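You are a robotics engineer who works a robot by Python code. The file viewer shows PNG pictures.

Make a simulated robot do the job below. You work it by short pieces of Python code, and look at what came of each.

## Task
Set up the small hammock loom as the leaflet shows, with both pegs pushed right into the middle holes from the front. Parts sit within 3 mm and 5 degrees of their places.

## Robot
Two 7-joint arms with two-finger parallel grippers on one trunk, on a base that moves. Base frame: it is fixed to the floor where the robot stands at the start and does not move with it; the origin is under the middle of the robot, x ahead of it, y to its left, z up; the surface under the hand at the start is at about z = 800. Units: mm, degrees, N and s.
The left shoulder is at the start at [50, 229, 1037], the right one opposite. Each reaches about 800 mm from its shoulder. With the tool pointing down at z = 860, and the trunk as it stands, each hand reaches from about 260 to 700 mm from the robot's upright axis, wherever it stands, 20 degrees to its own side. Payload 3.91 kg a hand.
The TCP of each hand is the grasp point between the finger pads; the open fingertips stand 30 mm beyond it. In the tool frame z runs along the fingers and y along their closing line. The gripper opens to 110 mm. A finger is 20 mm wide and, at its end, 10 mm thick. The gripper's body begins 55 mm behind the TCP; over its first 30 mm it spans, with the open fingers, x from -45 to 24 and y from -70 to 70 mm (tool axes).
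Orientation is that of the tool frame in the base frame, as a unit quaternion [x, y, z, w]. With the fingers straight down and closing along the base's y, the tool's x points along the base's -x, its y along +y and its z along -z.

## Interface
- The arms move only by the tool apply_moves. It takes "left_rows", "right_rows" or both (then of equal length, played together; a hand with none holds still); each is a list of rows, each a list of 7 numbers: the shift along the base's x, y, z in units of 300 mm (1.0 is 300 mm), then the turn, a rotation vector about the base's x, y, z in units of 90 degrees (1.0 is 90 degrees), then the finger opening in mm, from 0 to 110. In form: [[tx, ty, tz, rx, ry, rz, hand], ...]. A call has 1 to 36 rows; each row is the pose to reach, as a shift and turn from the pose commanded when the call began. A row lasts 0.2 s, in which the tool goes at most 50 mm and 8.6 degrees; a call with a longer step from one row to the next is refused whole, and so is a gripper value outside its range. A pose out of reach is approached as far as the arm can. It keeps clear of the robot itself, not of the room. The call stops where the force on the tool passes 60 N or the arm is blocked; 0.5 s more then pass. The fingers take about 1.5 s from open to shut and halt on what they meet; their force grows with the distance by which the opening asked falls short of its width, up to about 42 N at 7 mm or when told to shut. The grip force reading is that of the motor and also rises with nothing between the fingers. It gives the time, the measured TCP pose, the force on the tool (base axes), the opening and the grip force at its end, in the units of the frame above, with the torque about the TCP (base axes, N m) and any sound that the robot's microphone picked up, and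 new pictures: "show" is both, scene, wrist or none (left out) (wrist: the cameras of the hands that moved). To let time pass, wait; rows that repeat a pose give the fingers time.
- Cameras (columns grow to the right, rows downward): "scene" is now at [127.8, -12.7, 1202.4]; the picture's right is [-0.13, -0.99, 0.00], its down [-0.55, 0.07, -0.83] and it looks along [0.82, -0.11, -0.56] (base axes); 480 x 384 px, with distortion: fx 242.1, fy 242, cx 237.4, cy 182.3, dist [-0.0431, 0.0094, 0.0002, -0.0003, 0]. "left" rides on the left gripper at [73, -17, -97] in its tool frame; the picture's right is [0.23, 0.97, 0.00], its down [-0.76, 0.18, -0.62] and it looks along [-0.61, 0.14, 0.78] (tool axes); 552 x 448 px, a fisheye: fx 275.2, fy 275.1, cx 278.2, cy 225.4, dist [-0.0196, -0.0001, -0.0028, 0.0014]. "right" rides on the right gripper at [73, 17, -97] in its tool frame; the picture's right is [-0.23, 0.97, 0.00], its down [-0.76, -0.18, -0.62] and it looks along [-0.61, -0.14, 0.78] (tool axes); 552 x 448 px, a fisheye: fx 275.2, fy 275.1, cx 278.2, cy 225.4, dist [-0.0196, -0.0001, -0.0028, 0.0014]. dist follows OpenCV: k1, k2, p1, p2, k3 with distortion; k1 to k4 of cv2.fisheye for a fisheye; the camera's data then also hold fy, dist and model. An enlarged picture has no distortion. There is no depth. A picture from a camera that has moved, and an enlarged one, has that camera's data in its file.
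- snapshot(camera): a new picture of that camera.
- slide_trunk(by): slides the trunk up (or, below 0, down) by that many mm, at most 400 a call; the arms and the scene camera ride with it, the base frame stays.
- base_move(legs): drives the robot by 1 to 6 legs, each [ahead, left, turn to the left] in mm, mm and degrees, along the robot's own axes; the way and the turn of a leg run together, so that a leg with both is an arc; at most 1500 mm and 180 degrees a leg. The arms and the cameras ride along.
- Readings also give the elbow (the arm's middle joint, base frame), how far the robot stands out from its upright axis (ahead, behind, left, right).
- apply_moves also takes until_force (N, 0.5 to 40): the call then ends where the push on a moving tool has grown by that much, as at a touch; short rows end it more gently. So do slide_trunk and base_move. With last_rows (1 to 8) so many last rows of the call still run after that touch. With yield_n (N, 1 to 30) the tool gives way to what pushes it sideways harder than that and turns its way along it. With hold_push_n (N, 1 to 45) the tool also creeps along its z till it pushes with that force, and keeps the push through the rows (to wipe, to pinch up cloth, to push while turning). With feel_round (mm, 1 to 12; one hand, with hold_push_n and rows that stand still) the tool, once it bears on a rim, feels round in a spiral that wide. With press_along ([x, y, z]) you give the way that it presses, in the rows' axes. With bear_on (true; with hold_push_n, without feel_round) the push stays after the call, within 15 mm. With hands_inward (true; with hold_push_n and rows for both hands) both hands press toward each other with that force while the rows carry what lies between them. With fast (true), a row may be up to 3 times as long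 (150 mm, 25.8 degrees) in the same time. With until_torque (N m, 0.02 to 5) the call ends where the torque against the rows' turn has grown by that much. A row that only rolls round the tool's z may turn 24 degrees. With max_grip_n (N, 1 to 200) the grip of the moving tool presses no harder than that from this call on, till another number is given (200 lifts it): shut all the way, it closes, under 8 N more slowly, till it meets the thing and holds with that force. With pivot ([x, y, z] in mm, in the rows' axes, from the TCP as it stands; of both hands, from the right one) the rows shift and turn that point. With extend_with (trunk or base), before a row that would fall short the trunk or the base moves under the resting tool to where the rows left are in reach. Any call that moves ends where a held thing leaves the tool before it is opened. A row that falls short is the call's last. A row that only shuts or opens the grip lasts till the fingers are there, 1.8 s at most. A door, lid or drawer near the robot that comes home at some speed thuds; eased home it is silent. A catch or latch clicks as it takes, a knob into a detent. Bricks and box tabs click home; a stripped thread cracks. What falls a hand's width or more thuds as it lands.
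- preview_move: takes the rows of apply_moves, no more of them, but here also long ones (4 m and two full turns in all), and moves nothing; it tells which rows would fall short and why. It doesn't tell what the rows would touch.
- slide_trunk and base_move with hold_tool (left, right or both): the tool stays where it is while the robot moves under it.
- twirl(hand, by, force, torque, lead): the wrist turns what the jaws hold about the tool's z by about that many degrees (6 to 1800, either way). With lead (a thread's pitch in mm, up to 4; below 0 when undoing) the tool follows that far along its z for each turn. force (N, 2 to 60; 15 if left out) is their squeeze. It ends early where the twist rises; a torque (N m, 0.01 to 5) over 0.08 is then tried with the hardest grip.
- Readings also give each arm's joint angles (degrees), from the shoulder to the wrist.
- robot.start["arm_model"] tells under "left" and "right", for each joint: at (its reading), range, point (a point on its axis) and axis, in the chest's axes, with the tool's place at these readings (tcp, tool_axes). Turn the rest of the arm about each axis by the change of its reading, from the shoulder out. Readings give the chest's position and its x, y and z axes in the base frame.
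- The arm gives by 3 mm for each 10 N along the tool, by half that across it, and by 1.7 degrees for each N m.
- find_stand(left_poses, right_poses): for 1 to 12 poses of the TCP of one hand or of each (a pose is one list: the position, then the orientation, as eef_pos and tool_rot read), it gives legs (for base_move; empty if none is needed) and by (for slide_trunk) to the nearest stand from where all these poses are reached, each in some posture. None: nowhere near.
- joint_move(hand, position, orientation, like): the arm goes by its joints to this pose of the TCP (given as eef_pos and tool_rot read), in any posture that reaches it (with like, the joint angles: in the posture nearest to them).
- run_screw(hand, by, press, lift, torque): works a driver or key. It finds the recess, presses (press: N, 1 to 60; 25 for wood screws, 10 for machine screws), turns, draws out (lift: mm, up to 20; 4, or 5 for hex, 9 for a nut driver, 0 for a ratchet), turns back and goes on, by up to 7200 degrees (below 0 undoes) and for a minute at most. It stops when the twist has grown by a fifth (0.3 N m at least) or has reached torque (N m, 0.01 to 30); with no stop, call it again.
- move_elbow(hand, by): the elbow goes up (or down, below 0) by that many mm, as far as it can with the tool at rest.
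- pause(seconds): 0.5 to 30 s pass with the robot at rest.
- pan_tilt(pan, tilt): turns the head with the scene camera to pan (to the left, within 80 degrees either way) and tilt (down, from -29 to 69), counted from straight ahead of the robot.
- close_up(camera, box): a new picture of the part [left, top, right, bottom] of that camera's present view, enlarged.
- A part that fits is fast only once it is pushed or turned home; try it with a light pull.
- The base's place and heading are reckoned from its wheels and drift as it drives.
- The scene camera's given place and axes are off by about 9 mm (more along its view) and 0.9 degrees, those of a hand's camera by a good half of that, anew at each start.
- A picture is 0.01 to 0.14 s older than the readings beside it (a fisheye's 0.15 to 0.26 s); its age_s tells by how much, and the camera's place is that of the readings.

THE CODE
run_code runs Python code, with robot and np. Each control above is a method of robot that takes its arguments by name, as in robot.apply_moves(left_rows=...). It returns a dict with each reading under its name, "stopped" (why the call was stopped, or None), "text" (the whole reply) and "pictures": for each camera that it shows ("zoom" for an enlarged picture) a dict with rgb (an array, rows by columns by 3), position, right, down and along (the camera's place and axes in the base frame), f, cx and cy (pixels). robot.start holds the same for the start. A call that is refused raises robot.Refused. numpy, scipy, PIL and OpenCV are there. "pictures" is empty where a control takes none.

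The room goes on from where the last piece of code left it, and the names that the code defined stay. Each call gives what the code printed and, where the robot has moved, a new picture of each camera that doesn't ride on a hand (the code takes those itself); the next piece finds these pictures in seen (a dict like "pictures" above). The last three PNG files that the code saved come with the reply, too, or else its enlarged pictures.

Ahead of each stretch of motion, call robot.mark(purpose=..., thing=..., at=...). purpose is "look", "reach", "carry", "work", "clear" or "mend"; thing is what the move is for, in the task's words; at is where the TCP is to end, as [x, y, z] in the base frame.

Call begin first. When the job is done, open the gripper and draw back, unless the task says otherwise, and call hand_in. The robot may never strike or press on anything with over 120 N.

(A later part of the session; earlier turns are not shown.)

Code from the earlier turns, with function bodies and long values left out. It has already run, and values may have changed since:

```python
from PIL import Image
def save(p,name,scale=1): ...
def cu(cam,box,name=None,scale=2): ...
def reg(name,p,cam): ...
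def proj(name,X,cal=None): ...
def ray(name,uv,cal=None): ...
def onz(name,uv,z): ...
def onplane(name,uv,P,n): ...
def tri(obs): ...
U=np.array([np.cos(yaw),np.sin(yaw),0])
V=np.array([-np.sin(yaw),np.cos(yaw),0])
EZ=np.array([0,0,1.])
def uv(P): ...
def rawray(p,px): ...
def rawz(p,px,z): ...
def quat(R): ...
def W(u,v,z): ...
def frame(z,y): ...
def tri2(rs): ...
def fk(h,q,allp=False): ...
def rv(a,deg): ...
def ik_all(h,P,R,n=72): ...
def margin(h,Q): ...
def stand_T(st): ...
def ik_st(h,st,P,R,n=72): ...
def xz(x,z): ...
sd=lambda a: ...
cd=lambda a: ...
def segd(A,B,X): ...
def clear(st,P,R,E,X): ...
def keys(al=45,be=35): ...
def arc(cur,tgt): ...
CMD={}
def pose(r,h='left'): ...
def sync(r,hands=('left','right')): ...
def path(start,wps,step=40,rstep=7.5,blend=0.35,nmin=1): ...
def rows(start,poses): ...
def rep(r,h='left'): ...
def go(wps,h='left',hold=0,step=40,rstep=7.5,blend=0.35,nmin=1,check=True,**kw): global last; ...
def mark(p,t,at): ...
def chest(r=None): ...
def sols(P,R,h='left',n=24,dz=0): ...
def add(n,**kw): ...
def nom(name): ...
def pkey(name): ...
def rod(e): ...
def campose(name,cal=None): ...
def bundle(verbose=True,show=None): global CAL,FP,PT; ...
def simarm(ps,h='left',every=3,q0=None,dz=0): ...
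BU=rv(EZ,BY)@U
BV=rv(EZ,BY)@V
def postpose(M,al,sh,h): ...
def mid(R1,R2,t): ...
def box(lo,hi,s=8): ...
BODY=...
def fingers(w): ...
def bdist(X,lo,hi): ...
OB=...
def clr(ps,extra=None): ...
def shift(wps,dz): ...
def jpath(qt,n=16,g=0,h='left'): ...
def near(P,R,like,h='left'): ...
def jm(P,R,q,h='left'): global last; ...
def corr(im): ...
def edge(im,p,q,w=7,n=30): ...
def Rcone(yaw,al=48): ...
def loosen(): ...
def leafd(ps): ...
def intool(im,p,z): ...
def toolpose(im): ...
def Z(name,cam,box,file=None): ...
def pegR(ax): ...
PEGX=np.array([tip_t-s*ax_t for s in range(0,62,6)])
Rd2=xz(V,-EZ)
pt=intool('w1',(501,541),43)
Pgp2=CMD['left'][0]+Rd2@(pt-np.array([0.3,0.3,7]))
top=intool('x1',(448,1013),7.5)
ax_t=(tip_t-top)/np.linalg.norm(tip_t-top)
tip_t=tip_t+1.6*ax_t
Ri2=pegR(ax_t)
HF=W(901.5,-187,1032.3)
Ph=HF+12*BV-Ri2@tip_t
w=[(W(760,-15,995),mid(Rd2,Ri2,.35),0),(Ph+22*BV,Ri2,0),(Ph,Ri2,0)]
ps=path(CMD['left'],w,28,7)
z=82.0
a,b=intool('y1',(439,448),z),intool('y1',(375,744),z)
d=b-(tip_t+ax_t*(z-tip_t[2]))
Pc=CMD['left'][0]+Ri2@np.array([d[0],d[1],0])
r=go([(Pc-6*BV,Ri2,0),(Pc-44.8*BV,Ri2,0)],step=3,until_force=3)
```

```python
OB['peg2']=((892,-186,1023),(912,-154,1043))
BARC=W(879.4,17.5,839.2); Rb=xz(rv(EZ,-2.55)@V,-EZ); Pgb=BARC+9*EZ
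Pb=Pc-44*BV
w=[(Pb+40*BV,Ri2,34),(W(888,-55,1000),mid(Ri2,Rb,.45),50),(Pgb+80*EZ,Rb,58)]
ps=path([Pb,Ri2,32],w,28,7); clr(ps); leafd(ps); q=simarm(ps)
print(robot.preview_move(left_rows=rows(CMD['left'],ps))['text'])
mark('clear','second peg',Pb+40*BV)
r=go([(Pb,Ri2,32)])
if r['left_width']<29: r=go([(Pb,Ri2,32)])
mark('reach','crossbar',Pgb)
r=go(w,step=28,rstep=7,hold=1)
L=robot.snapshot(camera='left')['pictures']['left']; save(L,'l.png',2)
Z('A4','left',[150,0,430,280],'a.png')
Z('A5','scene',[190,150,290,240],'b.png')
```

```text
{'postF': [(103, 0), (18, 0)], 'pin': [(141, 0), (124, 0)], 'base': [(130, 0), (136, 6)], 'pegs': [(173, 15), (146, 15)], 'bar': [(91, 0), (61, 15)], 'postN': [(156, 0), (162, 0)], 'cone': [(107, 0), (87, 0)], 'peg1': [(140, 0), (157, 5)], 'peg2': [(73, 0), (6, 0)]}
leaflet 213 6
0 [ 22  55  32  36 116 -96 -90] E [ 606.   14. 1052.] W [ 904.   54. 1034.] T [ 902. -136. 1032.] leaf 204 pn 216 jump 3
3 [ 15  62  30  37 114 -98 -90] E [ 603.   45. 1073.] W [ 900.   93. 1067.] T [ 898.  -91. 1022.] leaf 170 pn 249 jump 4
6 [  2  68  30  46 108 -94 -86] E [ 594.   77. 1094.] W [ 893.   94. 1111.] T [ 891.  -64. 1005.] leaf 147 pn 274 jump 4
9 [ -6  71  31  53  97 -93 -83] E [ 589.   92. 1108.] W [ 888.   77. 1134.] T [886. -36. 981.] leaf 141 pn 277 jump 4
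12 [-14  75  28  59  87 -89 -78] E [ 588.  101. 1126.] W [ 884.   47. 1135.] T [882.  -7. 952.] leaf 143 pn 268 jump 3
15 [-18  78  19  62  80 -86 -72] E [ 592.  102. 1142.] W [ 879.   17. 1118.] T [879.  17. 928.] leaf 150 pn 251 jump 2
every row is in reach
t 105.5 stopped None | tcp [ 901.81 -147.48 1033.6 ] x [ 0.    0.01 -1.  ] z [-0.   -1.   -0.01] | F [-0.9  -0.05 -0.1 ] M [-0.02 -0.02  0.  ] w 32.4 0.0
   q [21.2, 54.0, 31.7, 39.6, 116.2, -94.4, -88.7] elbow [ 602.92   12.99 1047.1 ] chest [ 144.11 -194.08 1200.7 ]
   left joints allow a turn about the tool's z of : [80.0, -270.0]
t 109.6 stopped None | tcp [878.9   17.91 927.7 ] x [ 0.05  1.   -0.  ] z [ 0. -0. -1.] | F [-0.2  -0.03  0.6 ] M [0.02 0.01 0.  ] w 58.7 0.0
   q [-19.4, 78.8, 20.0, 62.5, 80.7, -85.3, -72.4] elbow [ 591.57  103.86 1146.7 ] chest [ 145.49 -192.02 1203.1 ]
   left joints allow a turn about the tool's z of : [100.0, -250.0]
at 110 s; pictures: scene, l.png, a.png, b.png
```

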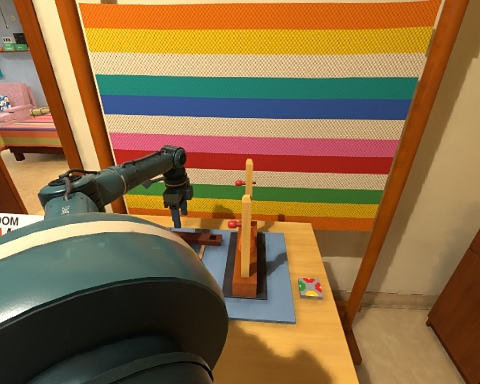

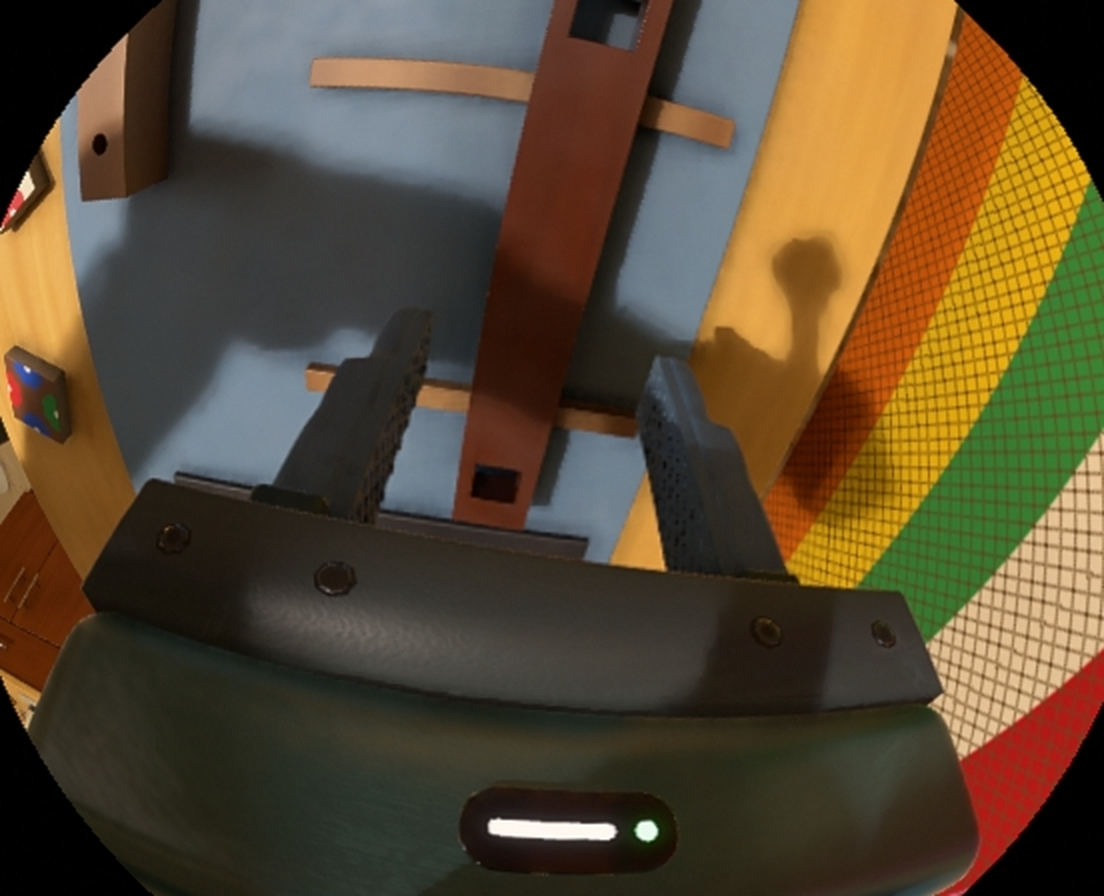

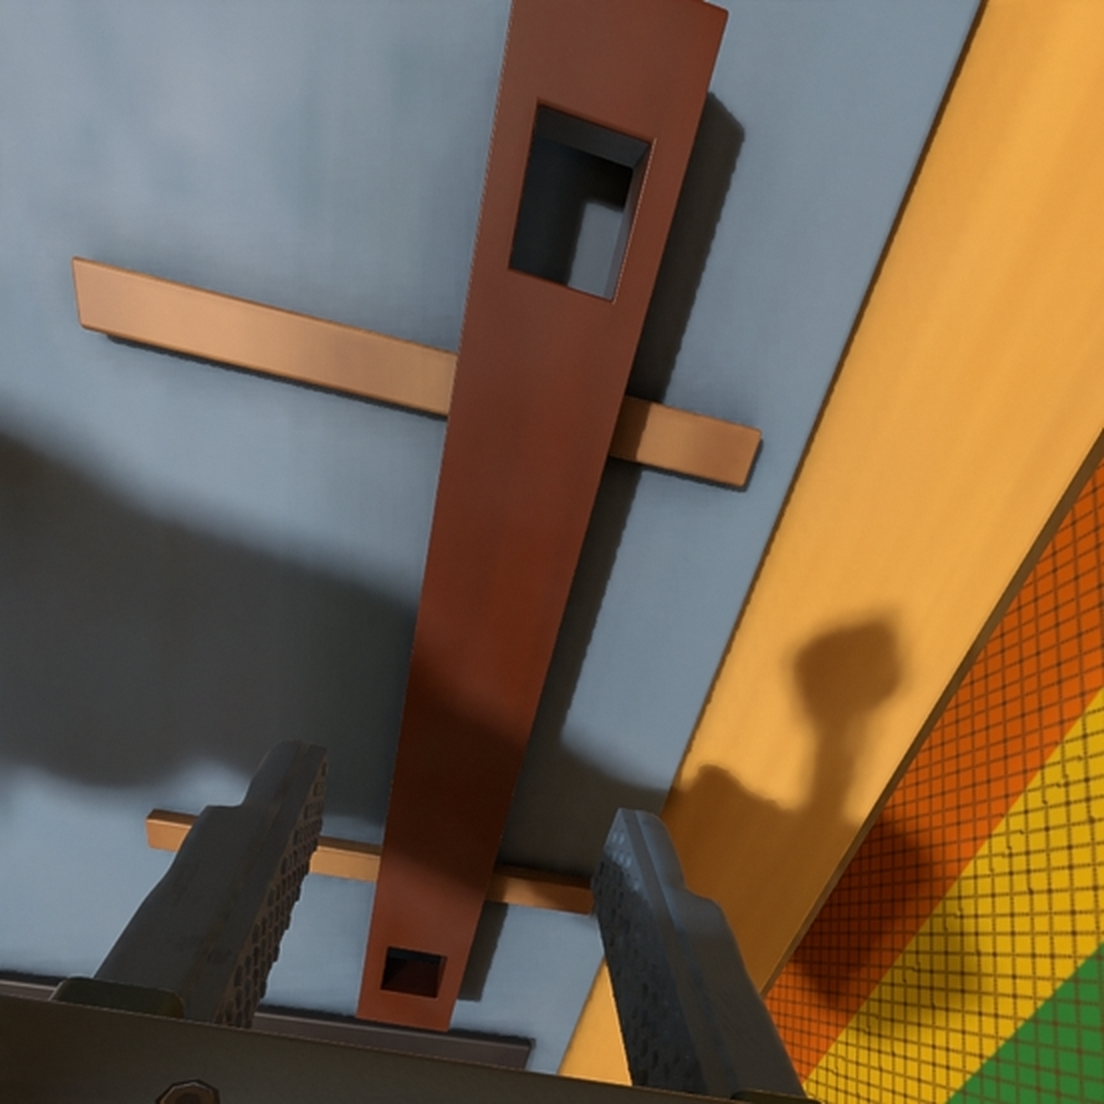

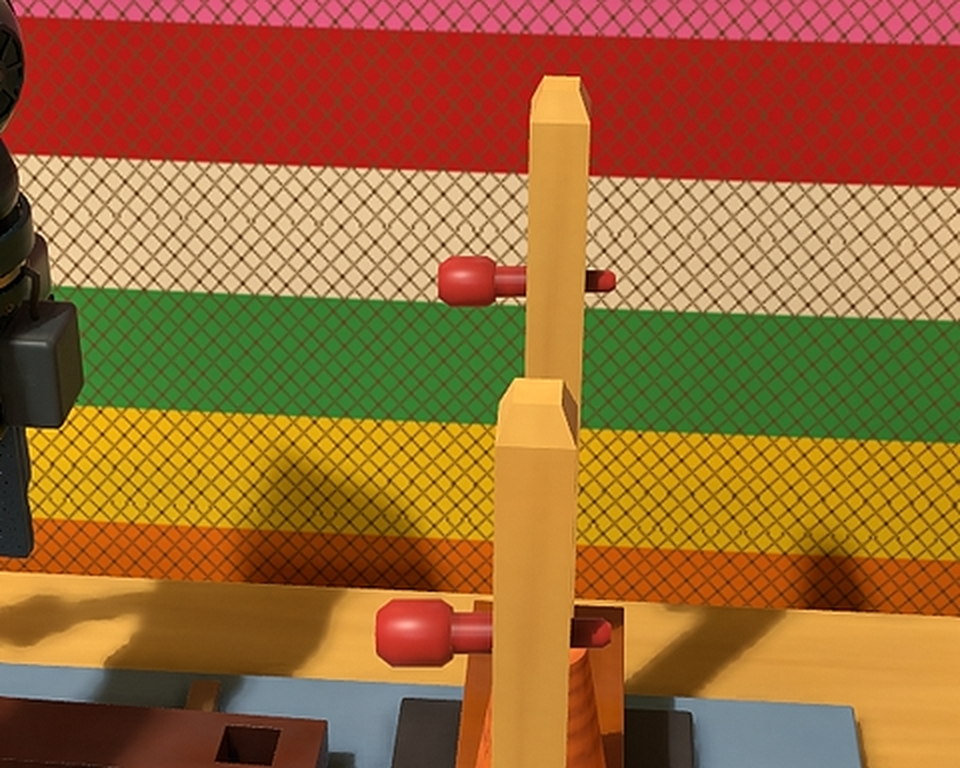

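```python
for z in (88,89.5):
    h1=np.mean([intool('A4',p,z) for p in [(537,100),(656,139),(612,302),(508,268)]],0); h2=np.mean([intool('A4',p,z) for p in [(386,947),(447,956),(436,997),(379,989)]],0); print(h1,h2,np.linalg.norm(h1-h2))
Rbp=xz(-BU,-EZ); TOPC=W(801.3,-195.8,1108)
BARX=box((-128,-18,9),(128,18,29),6)
OB.pop('bar')
w6=[(W(850,-30,1110),mid(Rb,Rbp,.4),36),(TOPC+W(0,55,47),Rbp,36),(TOPC+W(0,0,45),Rbp,36)]
ps=path([Pgb+78*EZ,Rb,36],w6,28,7); clr(ps,BARX); leafd(ps)
ps2=ps+path(list(ps[-1]),[(TOPC+W(0,0,-42),Rbp,36)],30)
q=simarm(path(CMD['left'],[(Pgb,Rb,50)],30)); q=simarm(ps2,q0=q,dz=78,every=2)
print(robot.preview_move(left_rows=rows(CMD['left'],[(Pgb,Rb,50)]+shift(ps2,78)))['text'])
```

```text
[99.22 -1.08 88.  ] [-98.91  -1.6   88.  ] 198.1241172188022
[99.44 -0.99 89.5 ] [-100.28   -1.52   89.5 ] 199.72564576654264
{'postF': [(100, 11), (83, 17), (16, 17)], 'pin': [(174, 0), (182, 3), (91, 1)], 'base': [(181, 0), (170, 1), (63, 0)], 'pegs': [(181, 0), (158, 0), (165, 1)], 'postN': [(106, 12), (79, 16), (16, 17)], 'cone': [(145, 1), (153, 4), (66, 1)], 'peg1': [(132, 3), (111, 13), (80, 14)], 'peg2': [(109, 3), (100, 11), (11, 5)]}
leaflet 200 2
0 [-17  78  15  62  81 -83 -72] E [ 594.  103. 1143.] W [ 879.   17. 1105.] T [879.  17. 915.] leaf 149 pn 251 jump 5
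3 [ -2  71   2  55  75 -79 -76] E [ 593.   85. 1102.] W [ 879.   17. 1038.] T [879.  17. 848.] leaf 150 pn 244 jump 2
0 [ -6  72   5  58  76 -80 -71] E [ 592.   90. 1187.] W [ 877.   14. 1129.] T [877.  14. 939.] leaf 181 pn 247 jump 4
2 [-16  74  20  67  75 -87 -56] E [ 587.  104. 1202.] W [ 869.    0. 1182.] T [869.   0. 992.] leaf 187 pn 250 jump 8
4 [-20  76  31  73  74 -95 -41] E [ 586.  109. 1213.] W [ 860.  -13. 1235.] T [ 860.  -13. 1045.] leaf 193 pn 257 jump 7
6 [ -19   77   35   78   74 -102  -26] E [ 590.  107. 1220.] W [ 851.  -30. 1279.] T [ 851.  -30. 1089.] leaf 198 pn 264 jump 8
8 [ -18   79   35   82   77 -105   -9] E [ 595.  104. 1232.] W [ 841.  -52. 1307.] T [ 841.  -52. 1117.] leaf 207 pn 264 jump 9
10 [ -16   82   32   85   81 -105   10] E [ 600.  101. 1244.] W [ 829.  -79. 1320.] T [ 829.  -79. 1130.] leaf 218 pn 258 jump 10
12 [ -16   86   29   89   86 -103   30] E [ 605.   97. 1265.] W [ 816. -106. 1331.] T [ 816. -106. 1141.] leaf 236 pn 255 jump 10
14 [-11  92  20  91  92 -99  49] E [ 610.   90. 1295.] W [ 804. -134. 1342.] T [ 804. -134. 1152.] leaf 264 pn 255 jump 9
16 [-24 106  21  90 105 -86  56] E [ 620.   57. 1357.] W [ 801. -182. 1344.] T [ 801. -182. 1154.] leaf 333 pn 252 jump 8
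18 [-29 108  22  89 106 -82  57] E [ 624.   45. 1363.] W [ 801. -196. 1328.] T [ 801. -196. 1138.] leaf 344 pn 239 jump 2
20 [-36 108  20  90 105 -73  57] E [ 630.   37. 1353.] W [ 801. -196. 1270.] T [ 801. -196. 1080.] leaf 340 pn 190 jump 5
21 [-38 109  19  90 106 -70  57] E [ 632.   33. 1354.] W [ 801. -196. 1256.] T [ 801. -196. 1066.] leaf 342 pn 178 jump 3
every row is in reach
at 110 s; pictures: scene
```

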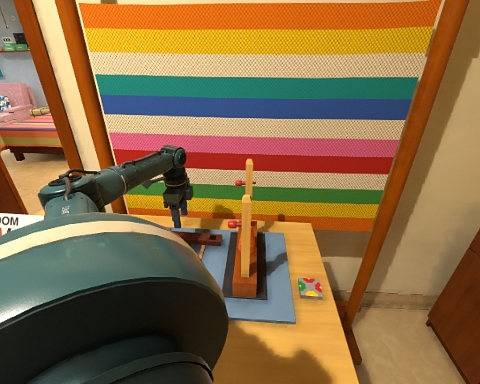

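```python
Pgb=CMD['left'][0]+Rb@np.array([-0.4,-1.25,79.7])
mark('reach','crossbar',Pgb)
r=go([(Pgb+30*EZ,Rb,52),(Pgb,Rb,50)],step=18)
r=go([(Pgb,Rb,0)])
assert 32<r['left_width']<39
Z('B2','left',[170,20,420,270],'c.png')
mark('carry','crossbar',TOPC-41*EZ)
r=robot.slide_trunk(by=78); last=r; rep(r); CMD['left'][0]=CMD['left'][0]+78*EZ
w6=[(W(850,12,1115),mid(Rb,Rbp,.45),0),(TOPC+W(0,60,50),Rbp,0),(TOPC+W(0,0,45),Rbp,0)]
BARX=box((-128,-18,10),(128,18,30),6)
ps=path(CMD['left'],w6,28,6); clr(ps,BARX); leafd(ps); print(uv(CMD['left'][0]))
```

```text
t 111.2 stopped None | tcp [878.55  18.15 848.6 ] x [ 0.05  1.   -0.  ] z [-0. -0. -1.] | F [-0.08 -0.12  0.9 ] M [-0.    0.03 -0.03] w 51.5 0.2
   q [-3.1, 72.2, 0.6, 55.2, 76.8, -77.9, -75.5] elbow [ 591.76   85.14 1108.5 ] chest [ 145.37 -191.94 1203.1 ]
   left joints allow a turn about the tool's z of : [90.0, -250.0]
t 112.2 stopped None | tcp [878.65  18.17 848.6 ] x [ 0.05  1.   -0.  ] z [-0. -0. -1.] | F [ 0.43 -0.13  0.5 ] M [0.03 0.01 0.02] w 35.1 41.6
   q [-3.1, 72.2, 0.6, 55.2, 76.8, -77.9, -75.5] elbow [ 594.95   84.25 1106.7 ] chest [ 145.49 -192.02 1203.1 ]
   left_mean force : [0.25, -0.24, 0.11]
   right_mean force : [0.4, -0.36, -0.23]
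   left joints allow a turn about the tool's z of : [90.0, -250.0]
t 113.7 stopped None | tcp [878.55  17.54 926.5 ] x [0.05 1.   0.  ] z [ 0.  0. -1.] | F [-0.08  0.49 -1.  ] M [ 0.02 -0.01 -0.03] w 35.1 42.0
   q [-3.4, 72.7, -0.3, 55.3, 77.9, -77.2, -75.3] elbow [ 590.93   85.3  1186.5 ] chest [ 145.62 -194.03 1279.9 ]
{'postF': [(107, 12), (83, 18), (15, 18)], 'pin': [(177, 0), (202, 0), (93, 0)], 'base': [(183, 0), (174, 0), (65, 0)], 'pegs': [(180, 0), (174, 0), (163, 1)], 'postN': [(113, 13), (79, 18), (15, 18)], 'cone': [(149, 0), (170, 18), (70, 0)], 'peg1': [(146, 2), (113, 18), (80, 18)], 'peg2': [(126, 2), (111, 13), (43, 4)]}
leaflet 188 3
[878.13  17.16 926.5 ]
at 114 s; pictures: scene, c.png
```

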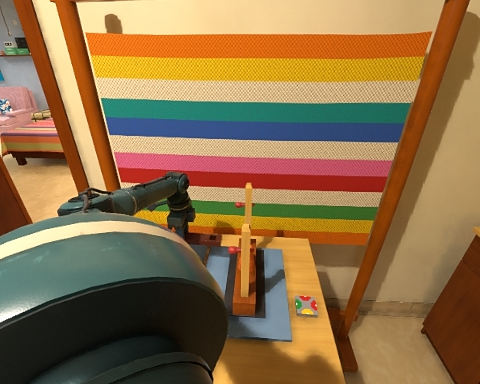

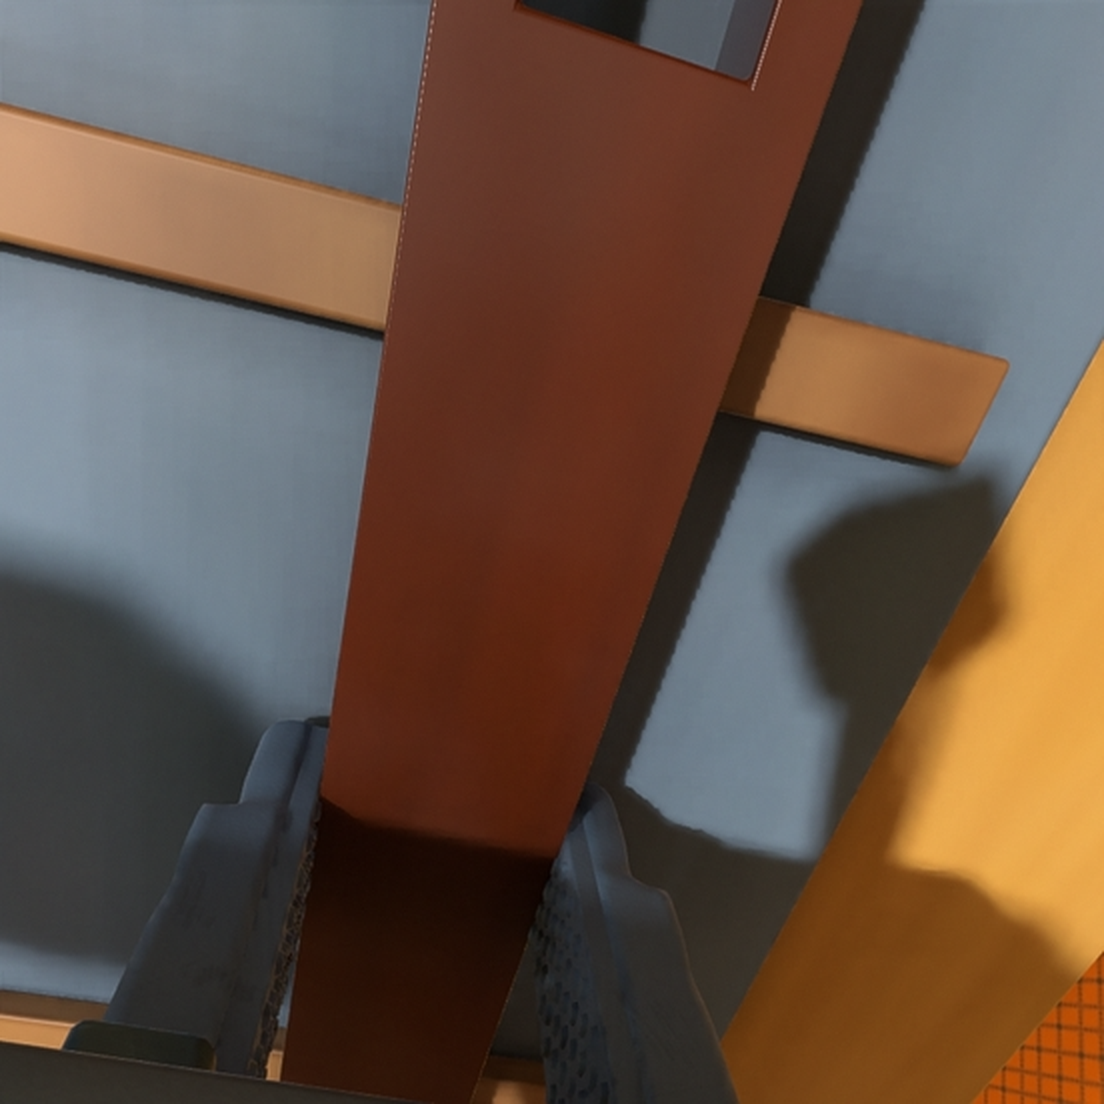

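```python
print(intool('B2',(513,5),10),intool('B2',(752,90),10),intool('B2',(287,1050),10),intool('B2',(480,1070),10))
w6=[(W(850,12,1115),mid(Rb,Rbp,.45),0),(TOPC+W(0,70,48),Rbp,0),(TOPC+W(0,34,44),Rbp,0)]
r=go(w6,step=28,rstep=6,hold=1)
L=robot.snapshot(camera='left')['pictures']['left']; save(L,'l.png',2)
Z('C2','scene',[195,165,295,245],'b.png')
Z('C3','left',[170,20,420,270],'c.png')
```

```text
[ 88.75 -11.22  10.  ] [88.5  11.03 10.  ] [-43.82 -17.45  10.  ] [-41.31  17.5   10.  ]
t 117.8 stopped None | tcp [ 800.06 -162.28 1151.6 ] x [-1.    0.01 -0.  ] z [ 0. -0. -1.] | F [ 0.11  0.53 -1.6 ] M [-0.04  0.01 -0.01] w 35.1 41.7
   q [-27.2, 97.1, 32.1, 91.0, 96.5, -94.5, 55.3] elbow [ 615.59   73.   1316.  ] chest [ 145.47 -193.75 1279.9 ]
   left joints allow a turn about the tool's z of : [220.0, -110.0]
at 118 s; pictures: scene, l.png, b.png, c.png
```

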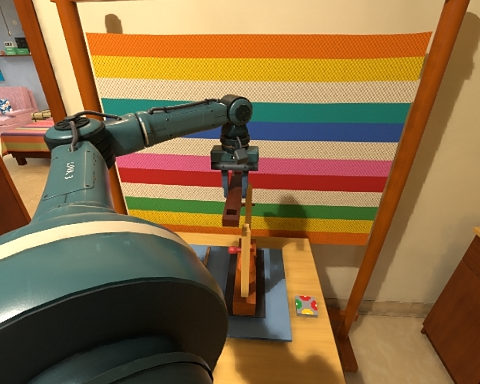

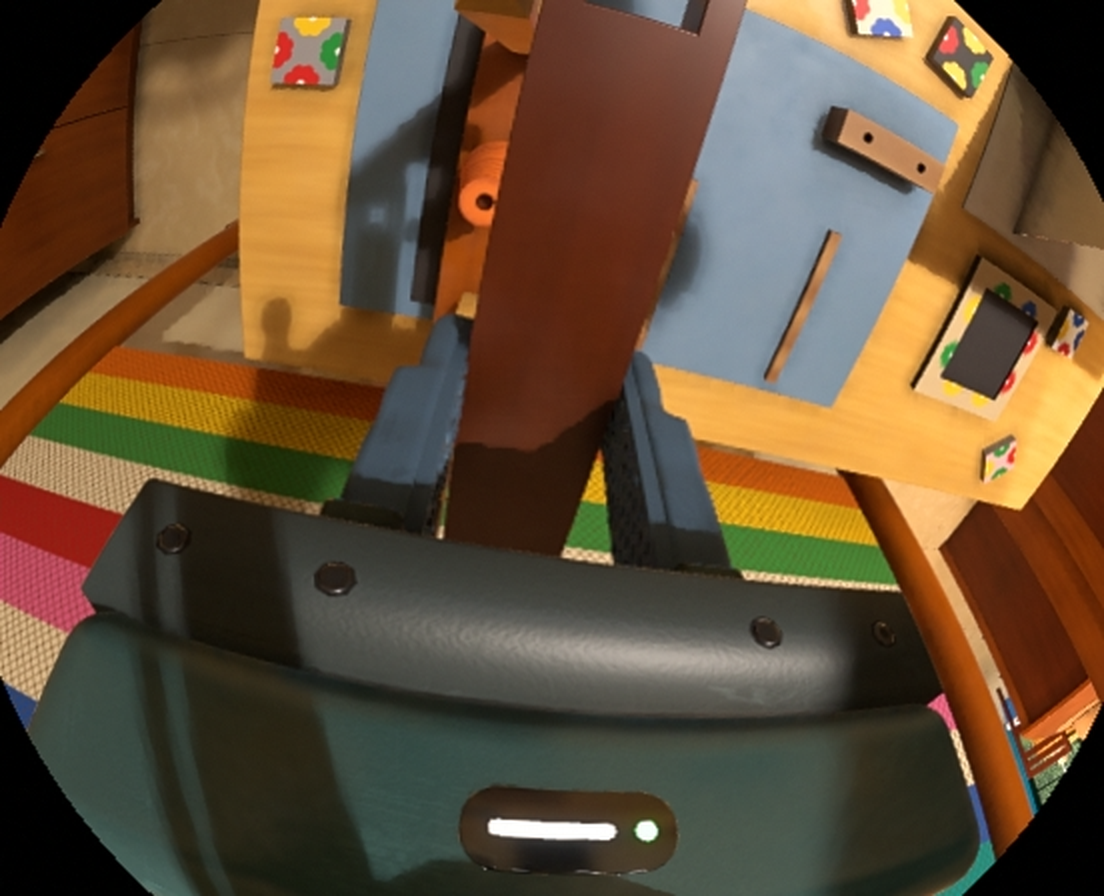

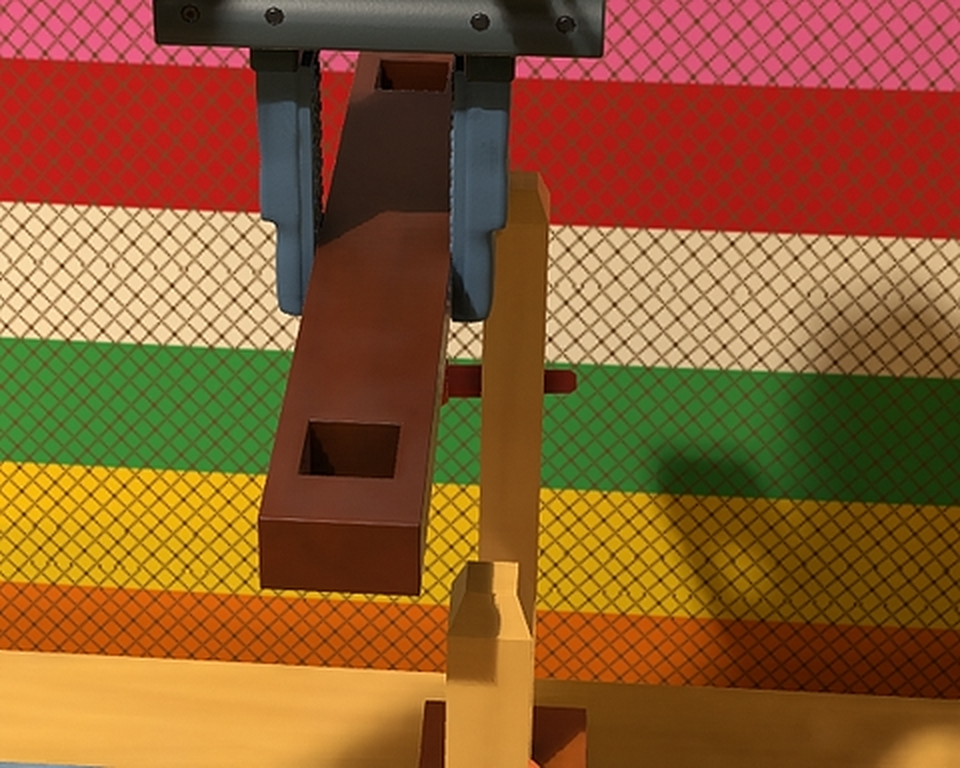

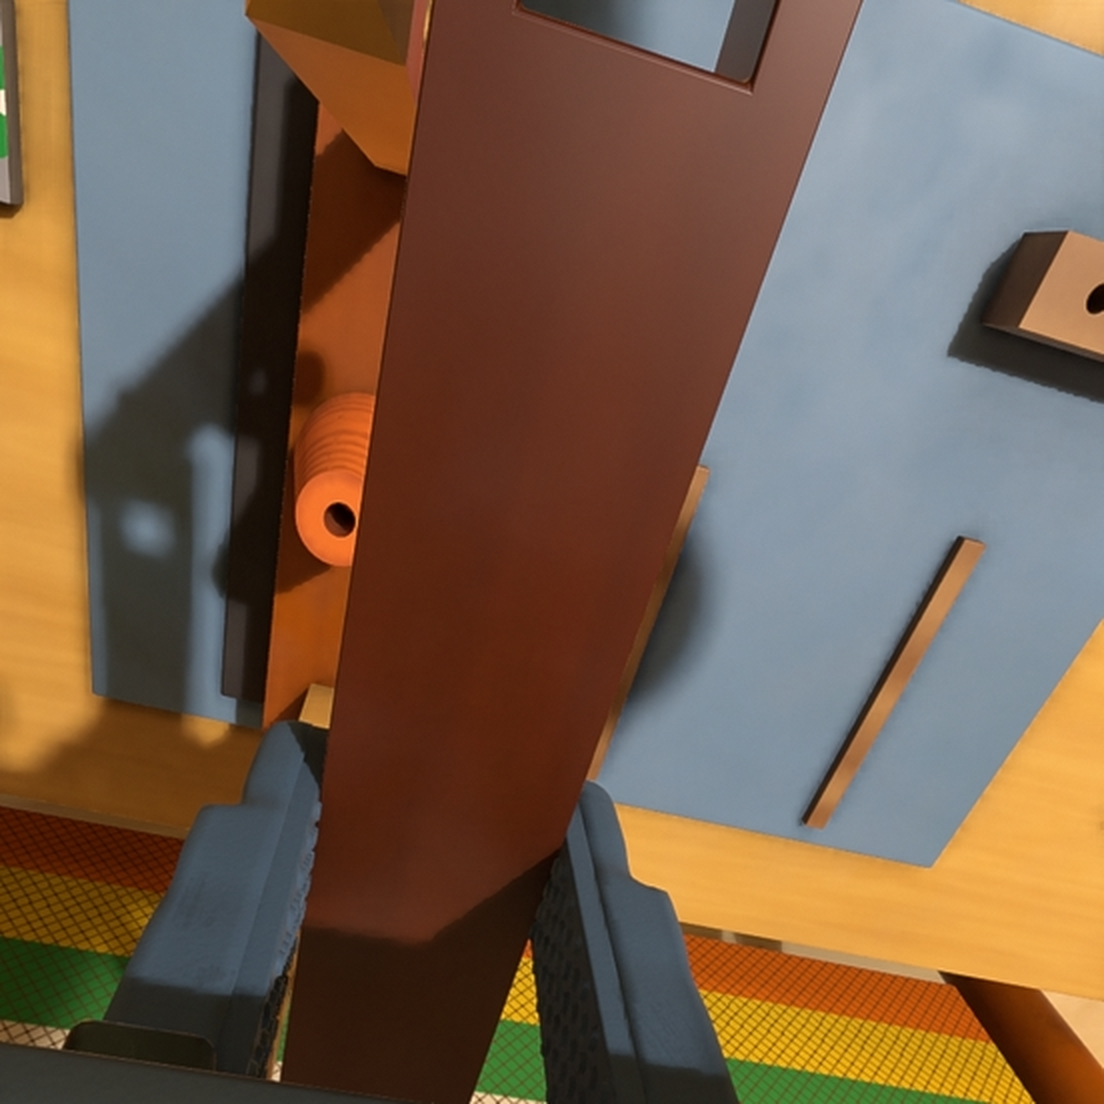

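```python
print(intool('C3',(245,14),55.1),intool('C3',(405,66),55.1),intool('C3',(340,520),199.6),intool('C3',(311,683),279.6))
for n,p,z in [('hole near',(350,450),1141.8),('hole far',(413,76),1141.8),('post near',(491,577),1108),('near chamfer',(488,638),1096.5),('far right edge',(549,222),1096.5)]: print(n,uv(onz('C2',p,z)))
print(uv(onplane('C2',(513,380),W(891.5,0,0),U)),uv(onplane('C2',(549,222),W(891.5,0,0),U)))
```

```text
[ 88.02 -42.56  55.1 ] [ 87.97 -22.67  55.1 ] [ -1.3  -34.08 199.6 ] [-91.49 -43.5  279.6 ]
hole near [ 702.56 -160.18 1141.8 ]
hole far [ 902.33 -162.59 1141.8 ]
post near [ 701.3  -193.29 1108.  ]
near chamfer [ 693.08 -193.05 1096.5 ]
far right edge [ 894.56 -205.61 1096.5 ]
[ 891.5  -195.78 1039.59] [ 891.5  -205.59 1098.21]
at 118 s; pictures: none, as the robot has not moved
```

```python
Pc=CMD['left'][0]+W(1.3,-33,0)
mark('carry','crossbar',Pc-84*EZ)
r=go([(Pc-2*EZ,Rbp,0),(Pc-87*EZ,Rbp,0)],step=5,blend=0.15,until_force=4)
Z('D2','scene',[195,178,295,268],'b.png')
Z('D3','left',[170,20,420,270],'c.png')
```

```text
t 123.1 stopped None | tcp [ 802.59 -194.4  1065.8 ] x [-1.    0.01 -0.  ] z [ 0. -0. -1.] | F [-0.69 -0.12  0.4 ] M [ 0.05 -0.04  0.01] w 35.1 41.4
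   q [-45.1, 103.9, 31.2, 89.8, 100.1, -75.5, 57.6] elbow [ 630.72   42.58 1327.9 ] chest [ 145.19 -193.9  1279.6 ]
   left joints allow a turn about the tool's z of : [230.0, -110.0]
at 123 s; pictures: scene, b.png, c.png
```

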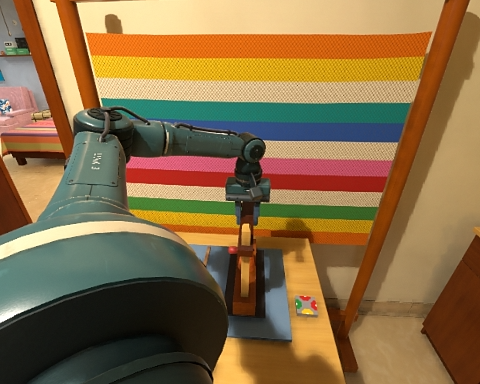

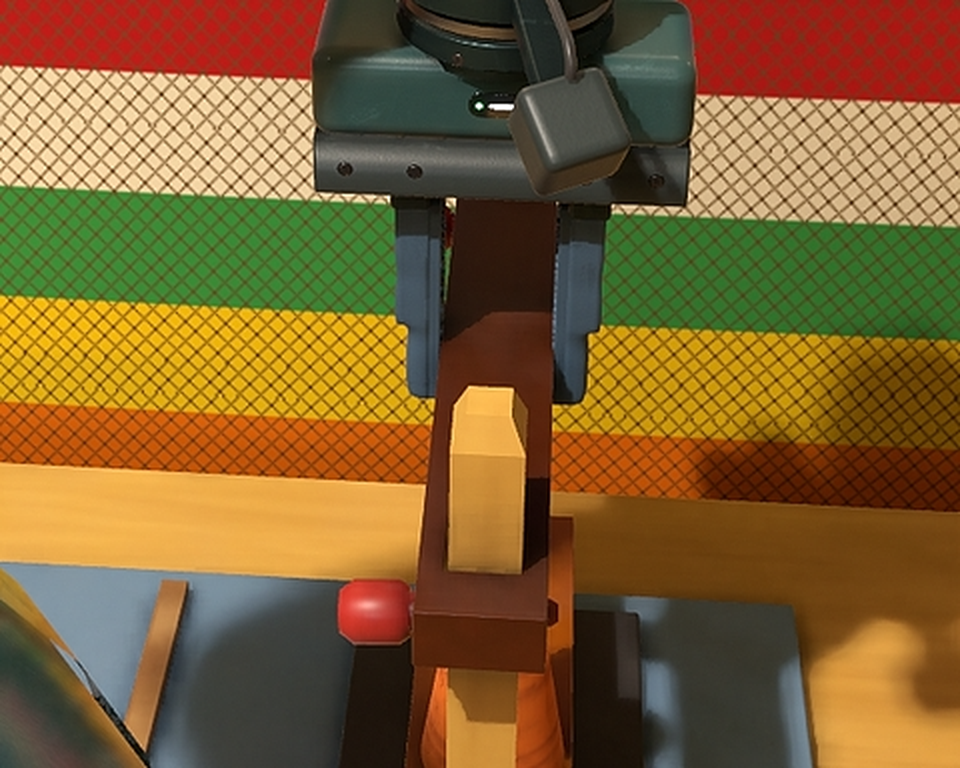

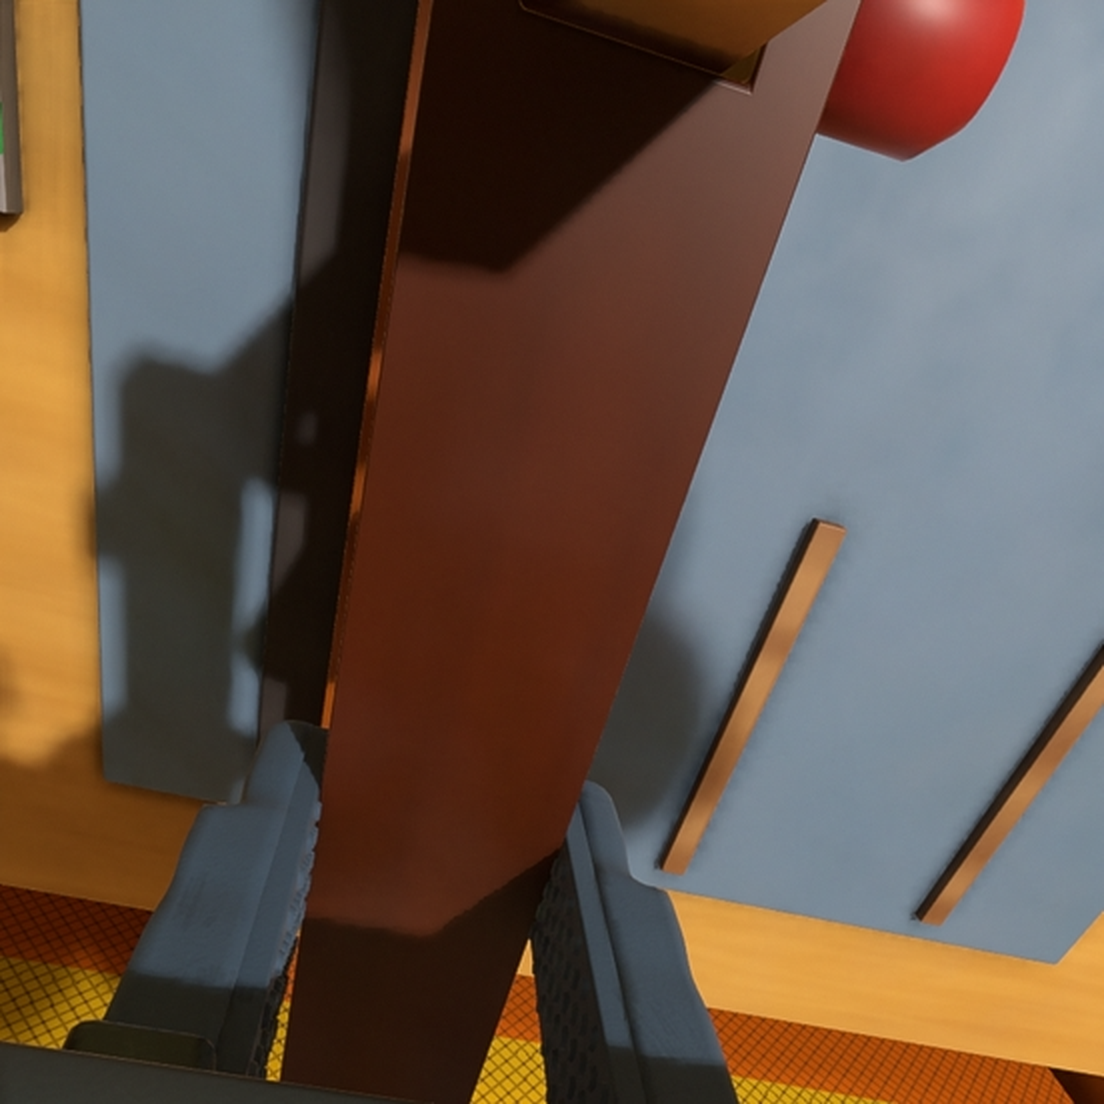

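```python
OB['xbar']=((673,-215,1036),(931,-176,1058))
P=CMD['left'][0]; Re=xz(-BU,-EZ-1.2*BV)
w=[(P+62*EZ,Rbp,60),(W(760,-40,1125),Re,110)]
ps=path([P,Rbp,60],w,28,7,blend=0.25); clr(ps); leafd(ps); simarm(ps)
print([round(bdist(p+fingers(g)@R.T,*OB['xbar'])) for p,R,g in ps])
assert min(bdist(p+fingers(g)@R.T,*OB['xbar']) for p,R,g in ps)>6 and min(bdist(p+BODY@R.T,*OB['postN']) for p,R,g in ps)>15
mark('clear','crossbar',w[-1][0])
r=go([(P,Rbp,60)])
r=go(w,step=28,rstep=7,blend=0.25)
L=robot.snapshot(camera='left')['pictures']['left']; Image.fromarray(np.rot90(L['rgb'])).resize((896,1104),Image.LANCZOS).save('l.png')
Z('E2','scene',[185,175,305,320],'b.png')
```

```text
{'postF': [(52, 0), (80, 0)], 'pin': [(212, 0), (129, 0)], 'base': [(264, 0), (179, 0)], 'pegs': [(263, 10), (225, 10)], 'postN': [(58, 0), (58, 6)], 'cone': [(180, 0), (95, 0)], 'peg1': [(111, 0), (81, 0)], 'peg2': [(100, 0), (79, 0)], 'xbar': [(75, 0), (10, 0)]}
leaflet 167 10
0 [-45 103  34  90  99 -78  58] E [ 631.   45. 1326.] W [ 803. -195. 1268.] T [ 803. -195. 1078.] leaf 312 pn 187 jump 3
3 [-35  91  40  94  96 -89  55] E [ 611.   87. 1287.] W [ 796. -147. 1315.] T [ 796. -172. 1127.] leaf 259 pn 228 jump 10
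6 [-34  67  58  98  94 -95  43] E [ 549.  134. 1186.] W [ 780.  -24. 1295.] T [ 780. -111. 1126.] leaf 175 pn 259 jump 7
9 [-33  52  69  94 102 -99  29] E [ 497.  142. 1128.] W [ 764.   89. 1255.] T [ 763.  -50. 1125.] leaf 153 pn 315 jump 4
10 [-33  50  71  92 104 -99  27] E [ 490.  142. 1122.] W [ 761.  106. 1247.] T [ 760.  -40. 1125.] leaf 147 pn 324 jump 2
[10, 19, 38, 43, 48, 54, 62, 75, 91, 109, 119]
t 123.9 stopped None | tcp [ 801.8  -193.32 1064.9 ] x [-1.    0.01 -0.  ] z [ 0. -0. -1.] | F [ 0.03 -0.2  -0.9 ] M [-0.    0.01  0.02] w 60.0 0.1
   q [-45.2, 103.9, 31.1, 89.8, 100.0, -75.3, 57.7] elbow [ 630.41   45.07 1328.2 ] chest [ 145.41 -193.96 1279.6 ]
   left_mean force : [0.02, -0.11, 0.46]
   right_mean force : [-0.19, -0.07, 0.33]
   left joints allow a turn about the tool's z of : [230.0, -110.0]
t 126.6 stopped None | tcp [ 759.24  -39.53 1123.9 ] x [-1.    0.01  0.  ] z [-0.01 -0.77 -0.64] | F [ 0.53  0.49 -0.3 ] M [-0.02  0.03  0.01] w 110.1 0.0
   q [-30.6, 49.5, 70.8, 92.3, 102.7, -101.2, 27.7] elbow [ 491.04  136.92 1115.1 ] chest [ 145.13 -192.89 1278.1 ]
   left joints allow a turn about the tool's z of : [200.0, -150.0]
at 127 s; pictures: scene, l.png, b.png
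```

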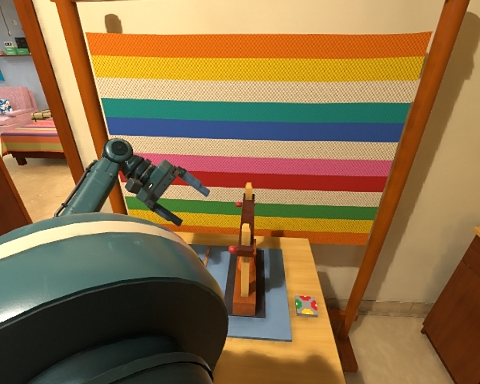

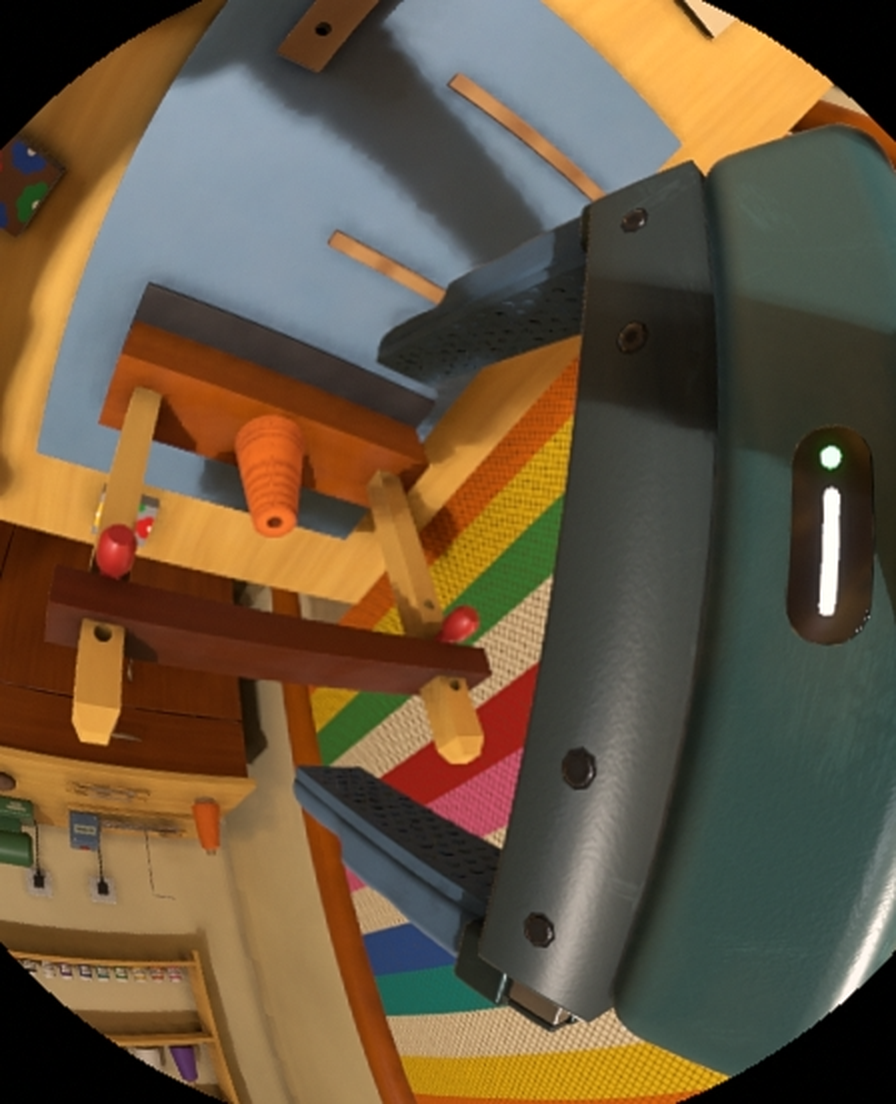

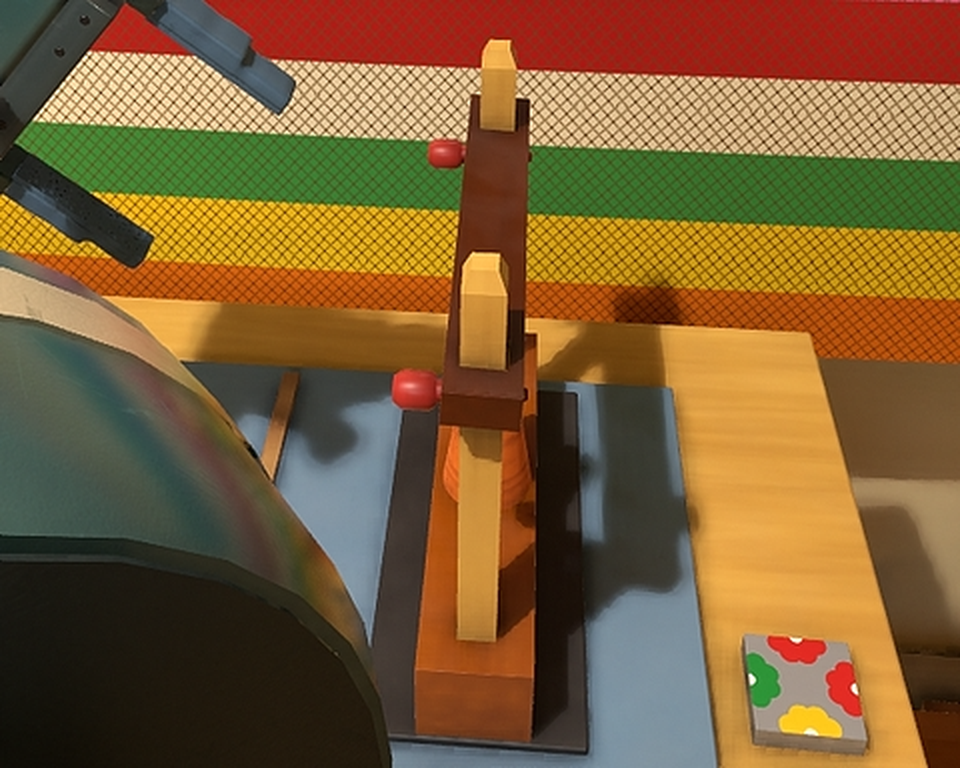

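```python
Z('G1','scene',[205,178,290,262],'a.png')
Z('G2','scene',[205,220,290,304],'b.png')
Z('G3','left',[160,15,410,265],'c.png')
```

```text
at 127 s; pictures: a.png, b.png, c.png
```

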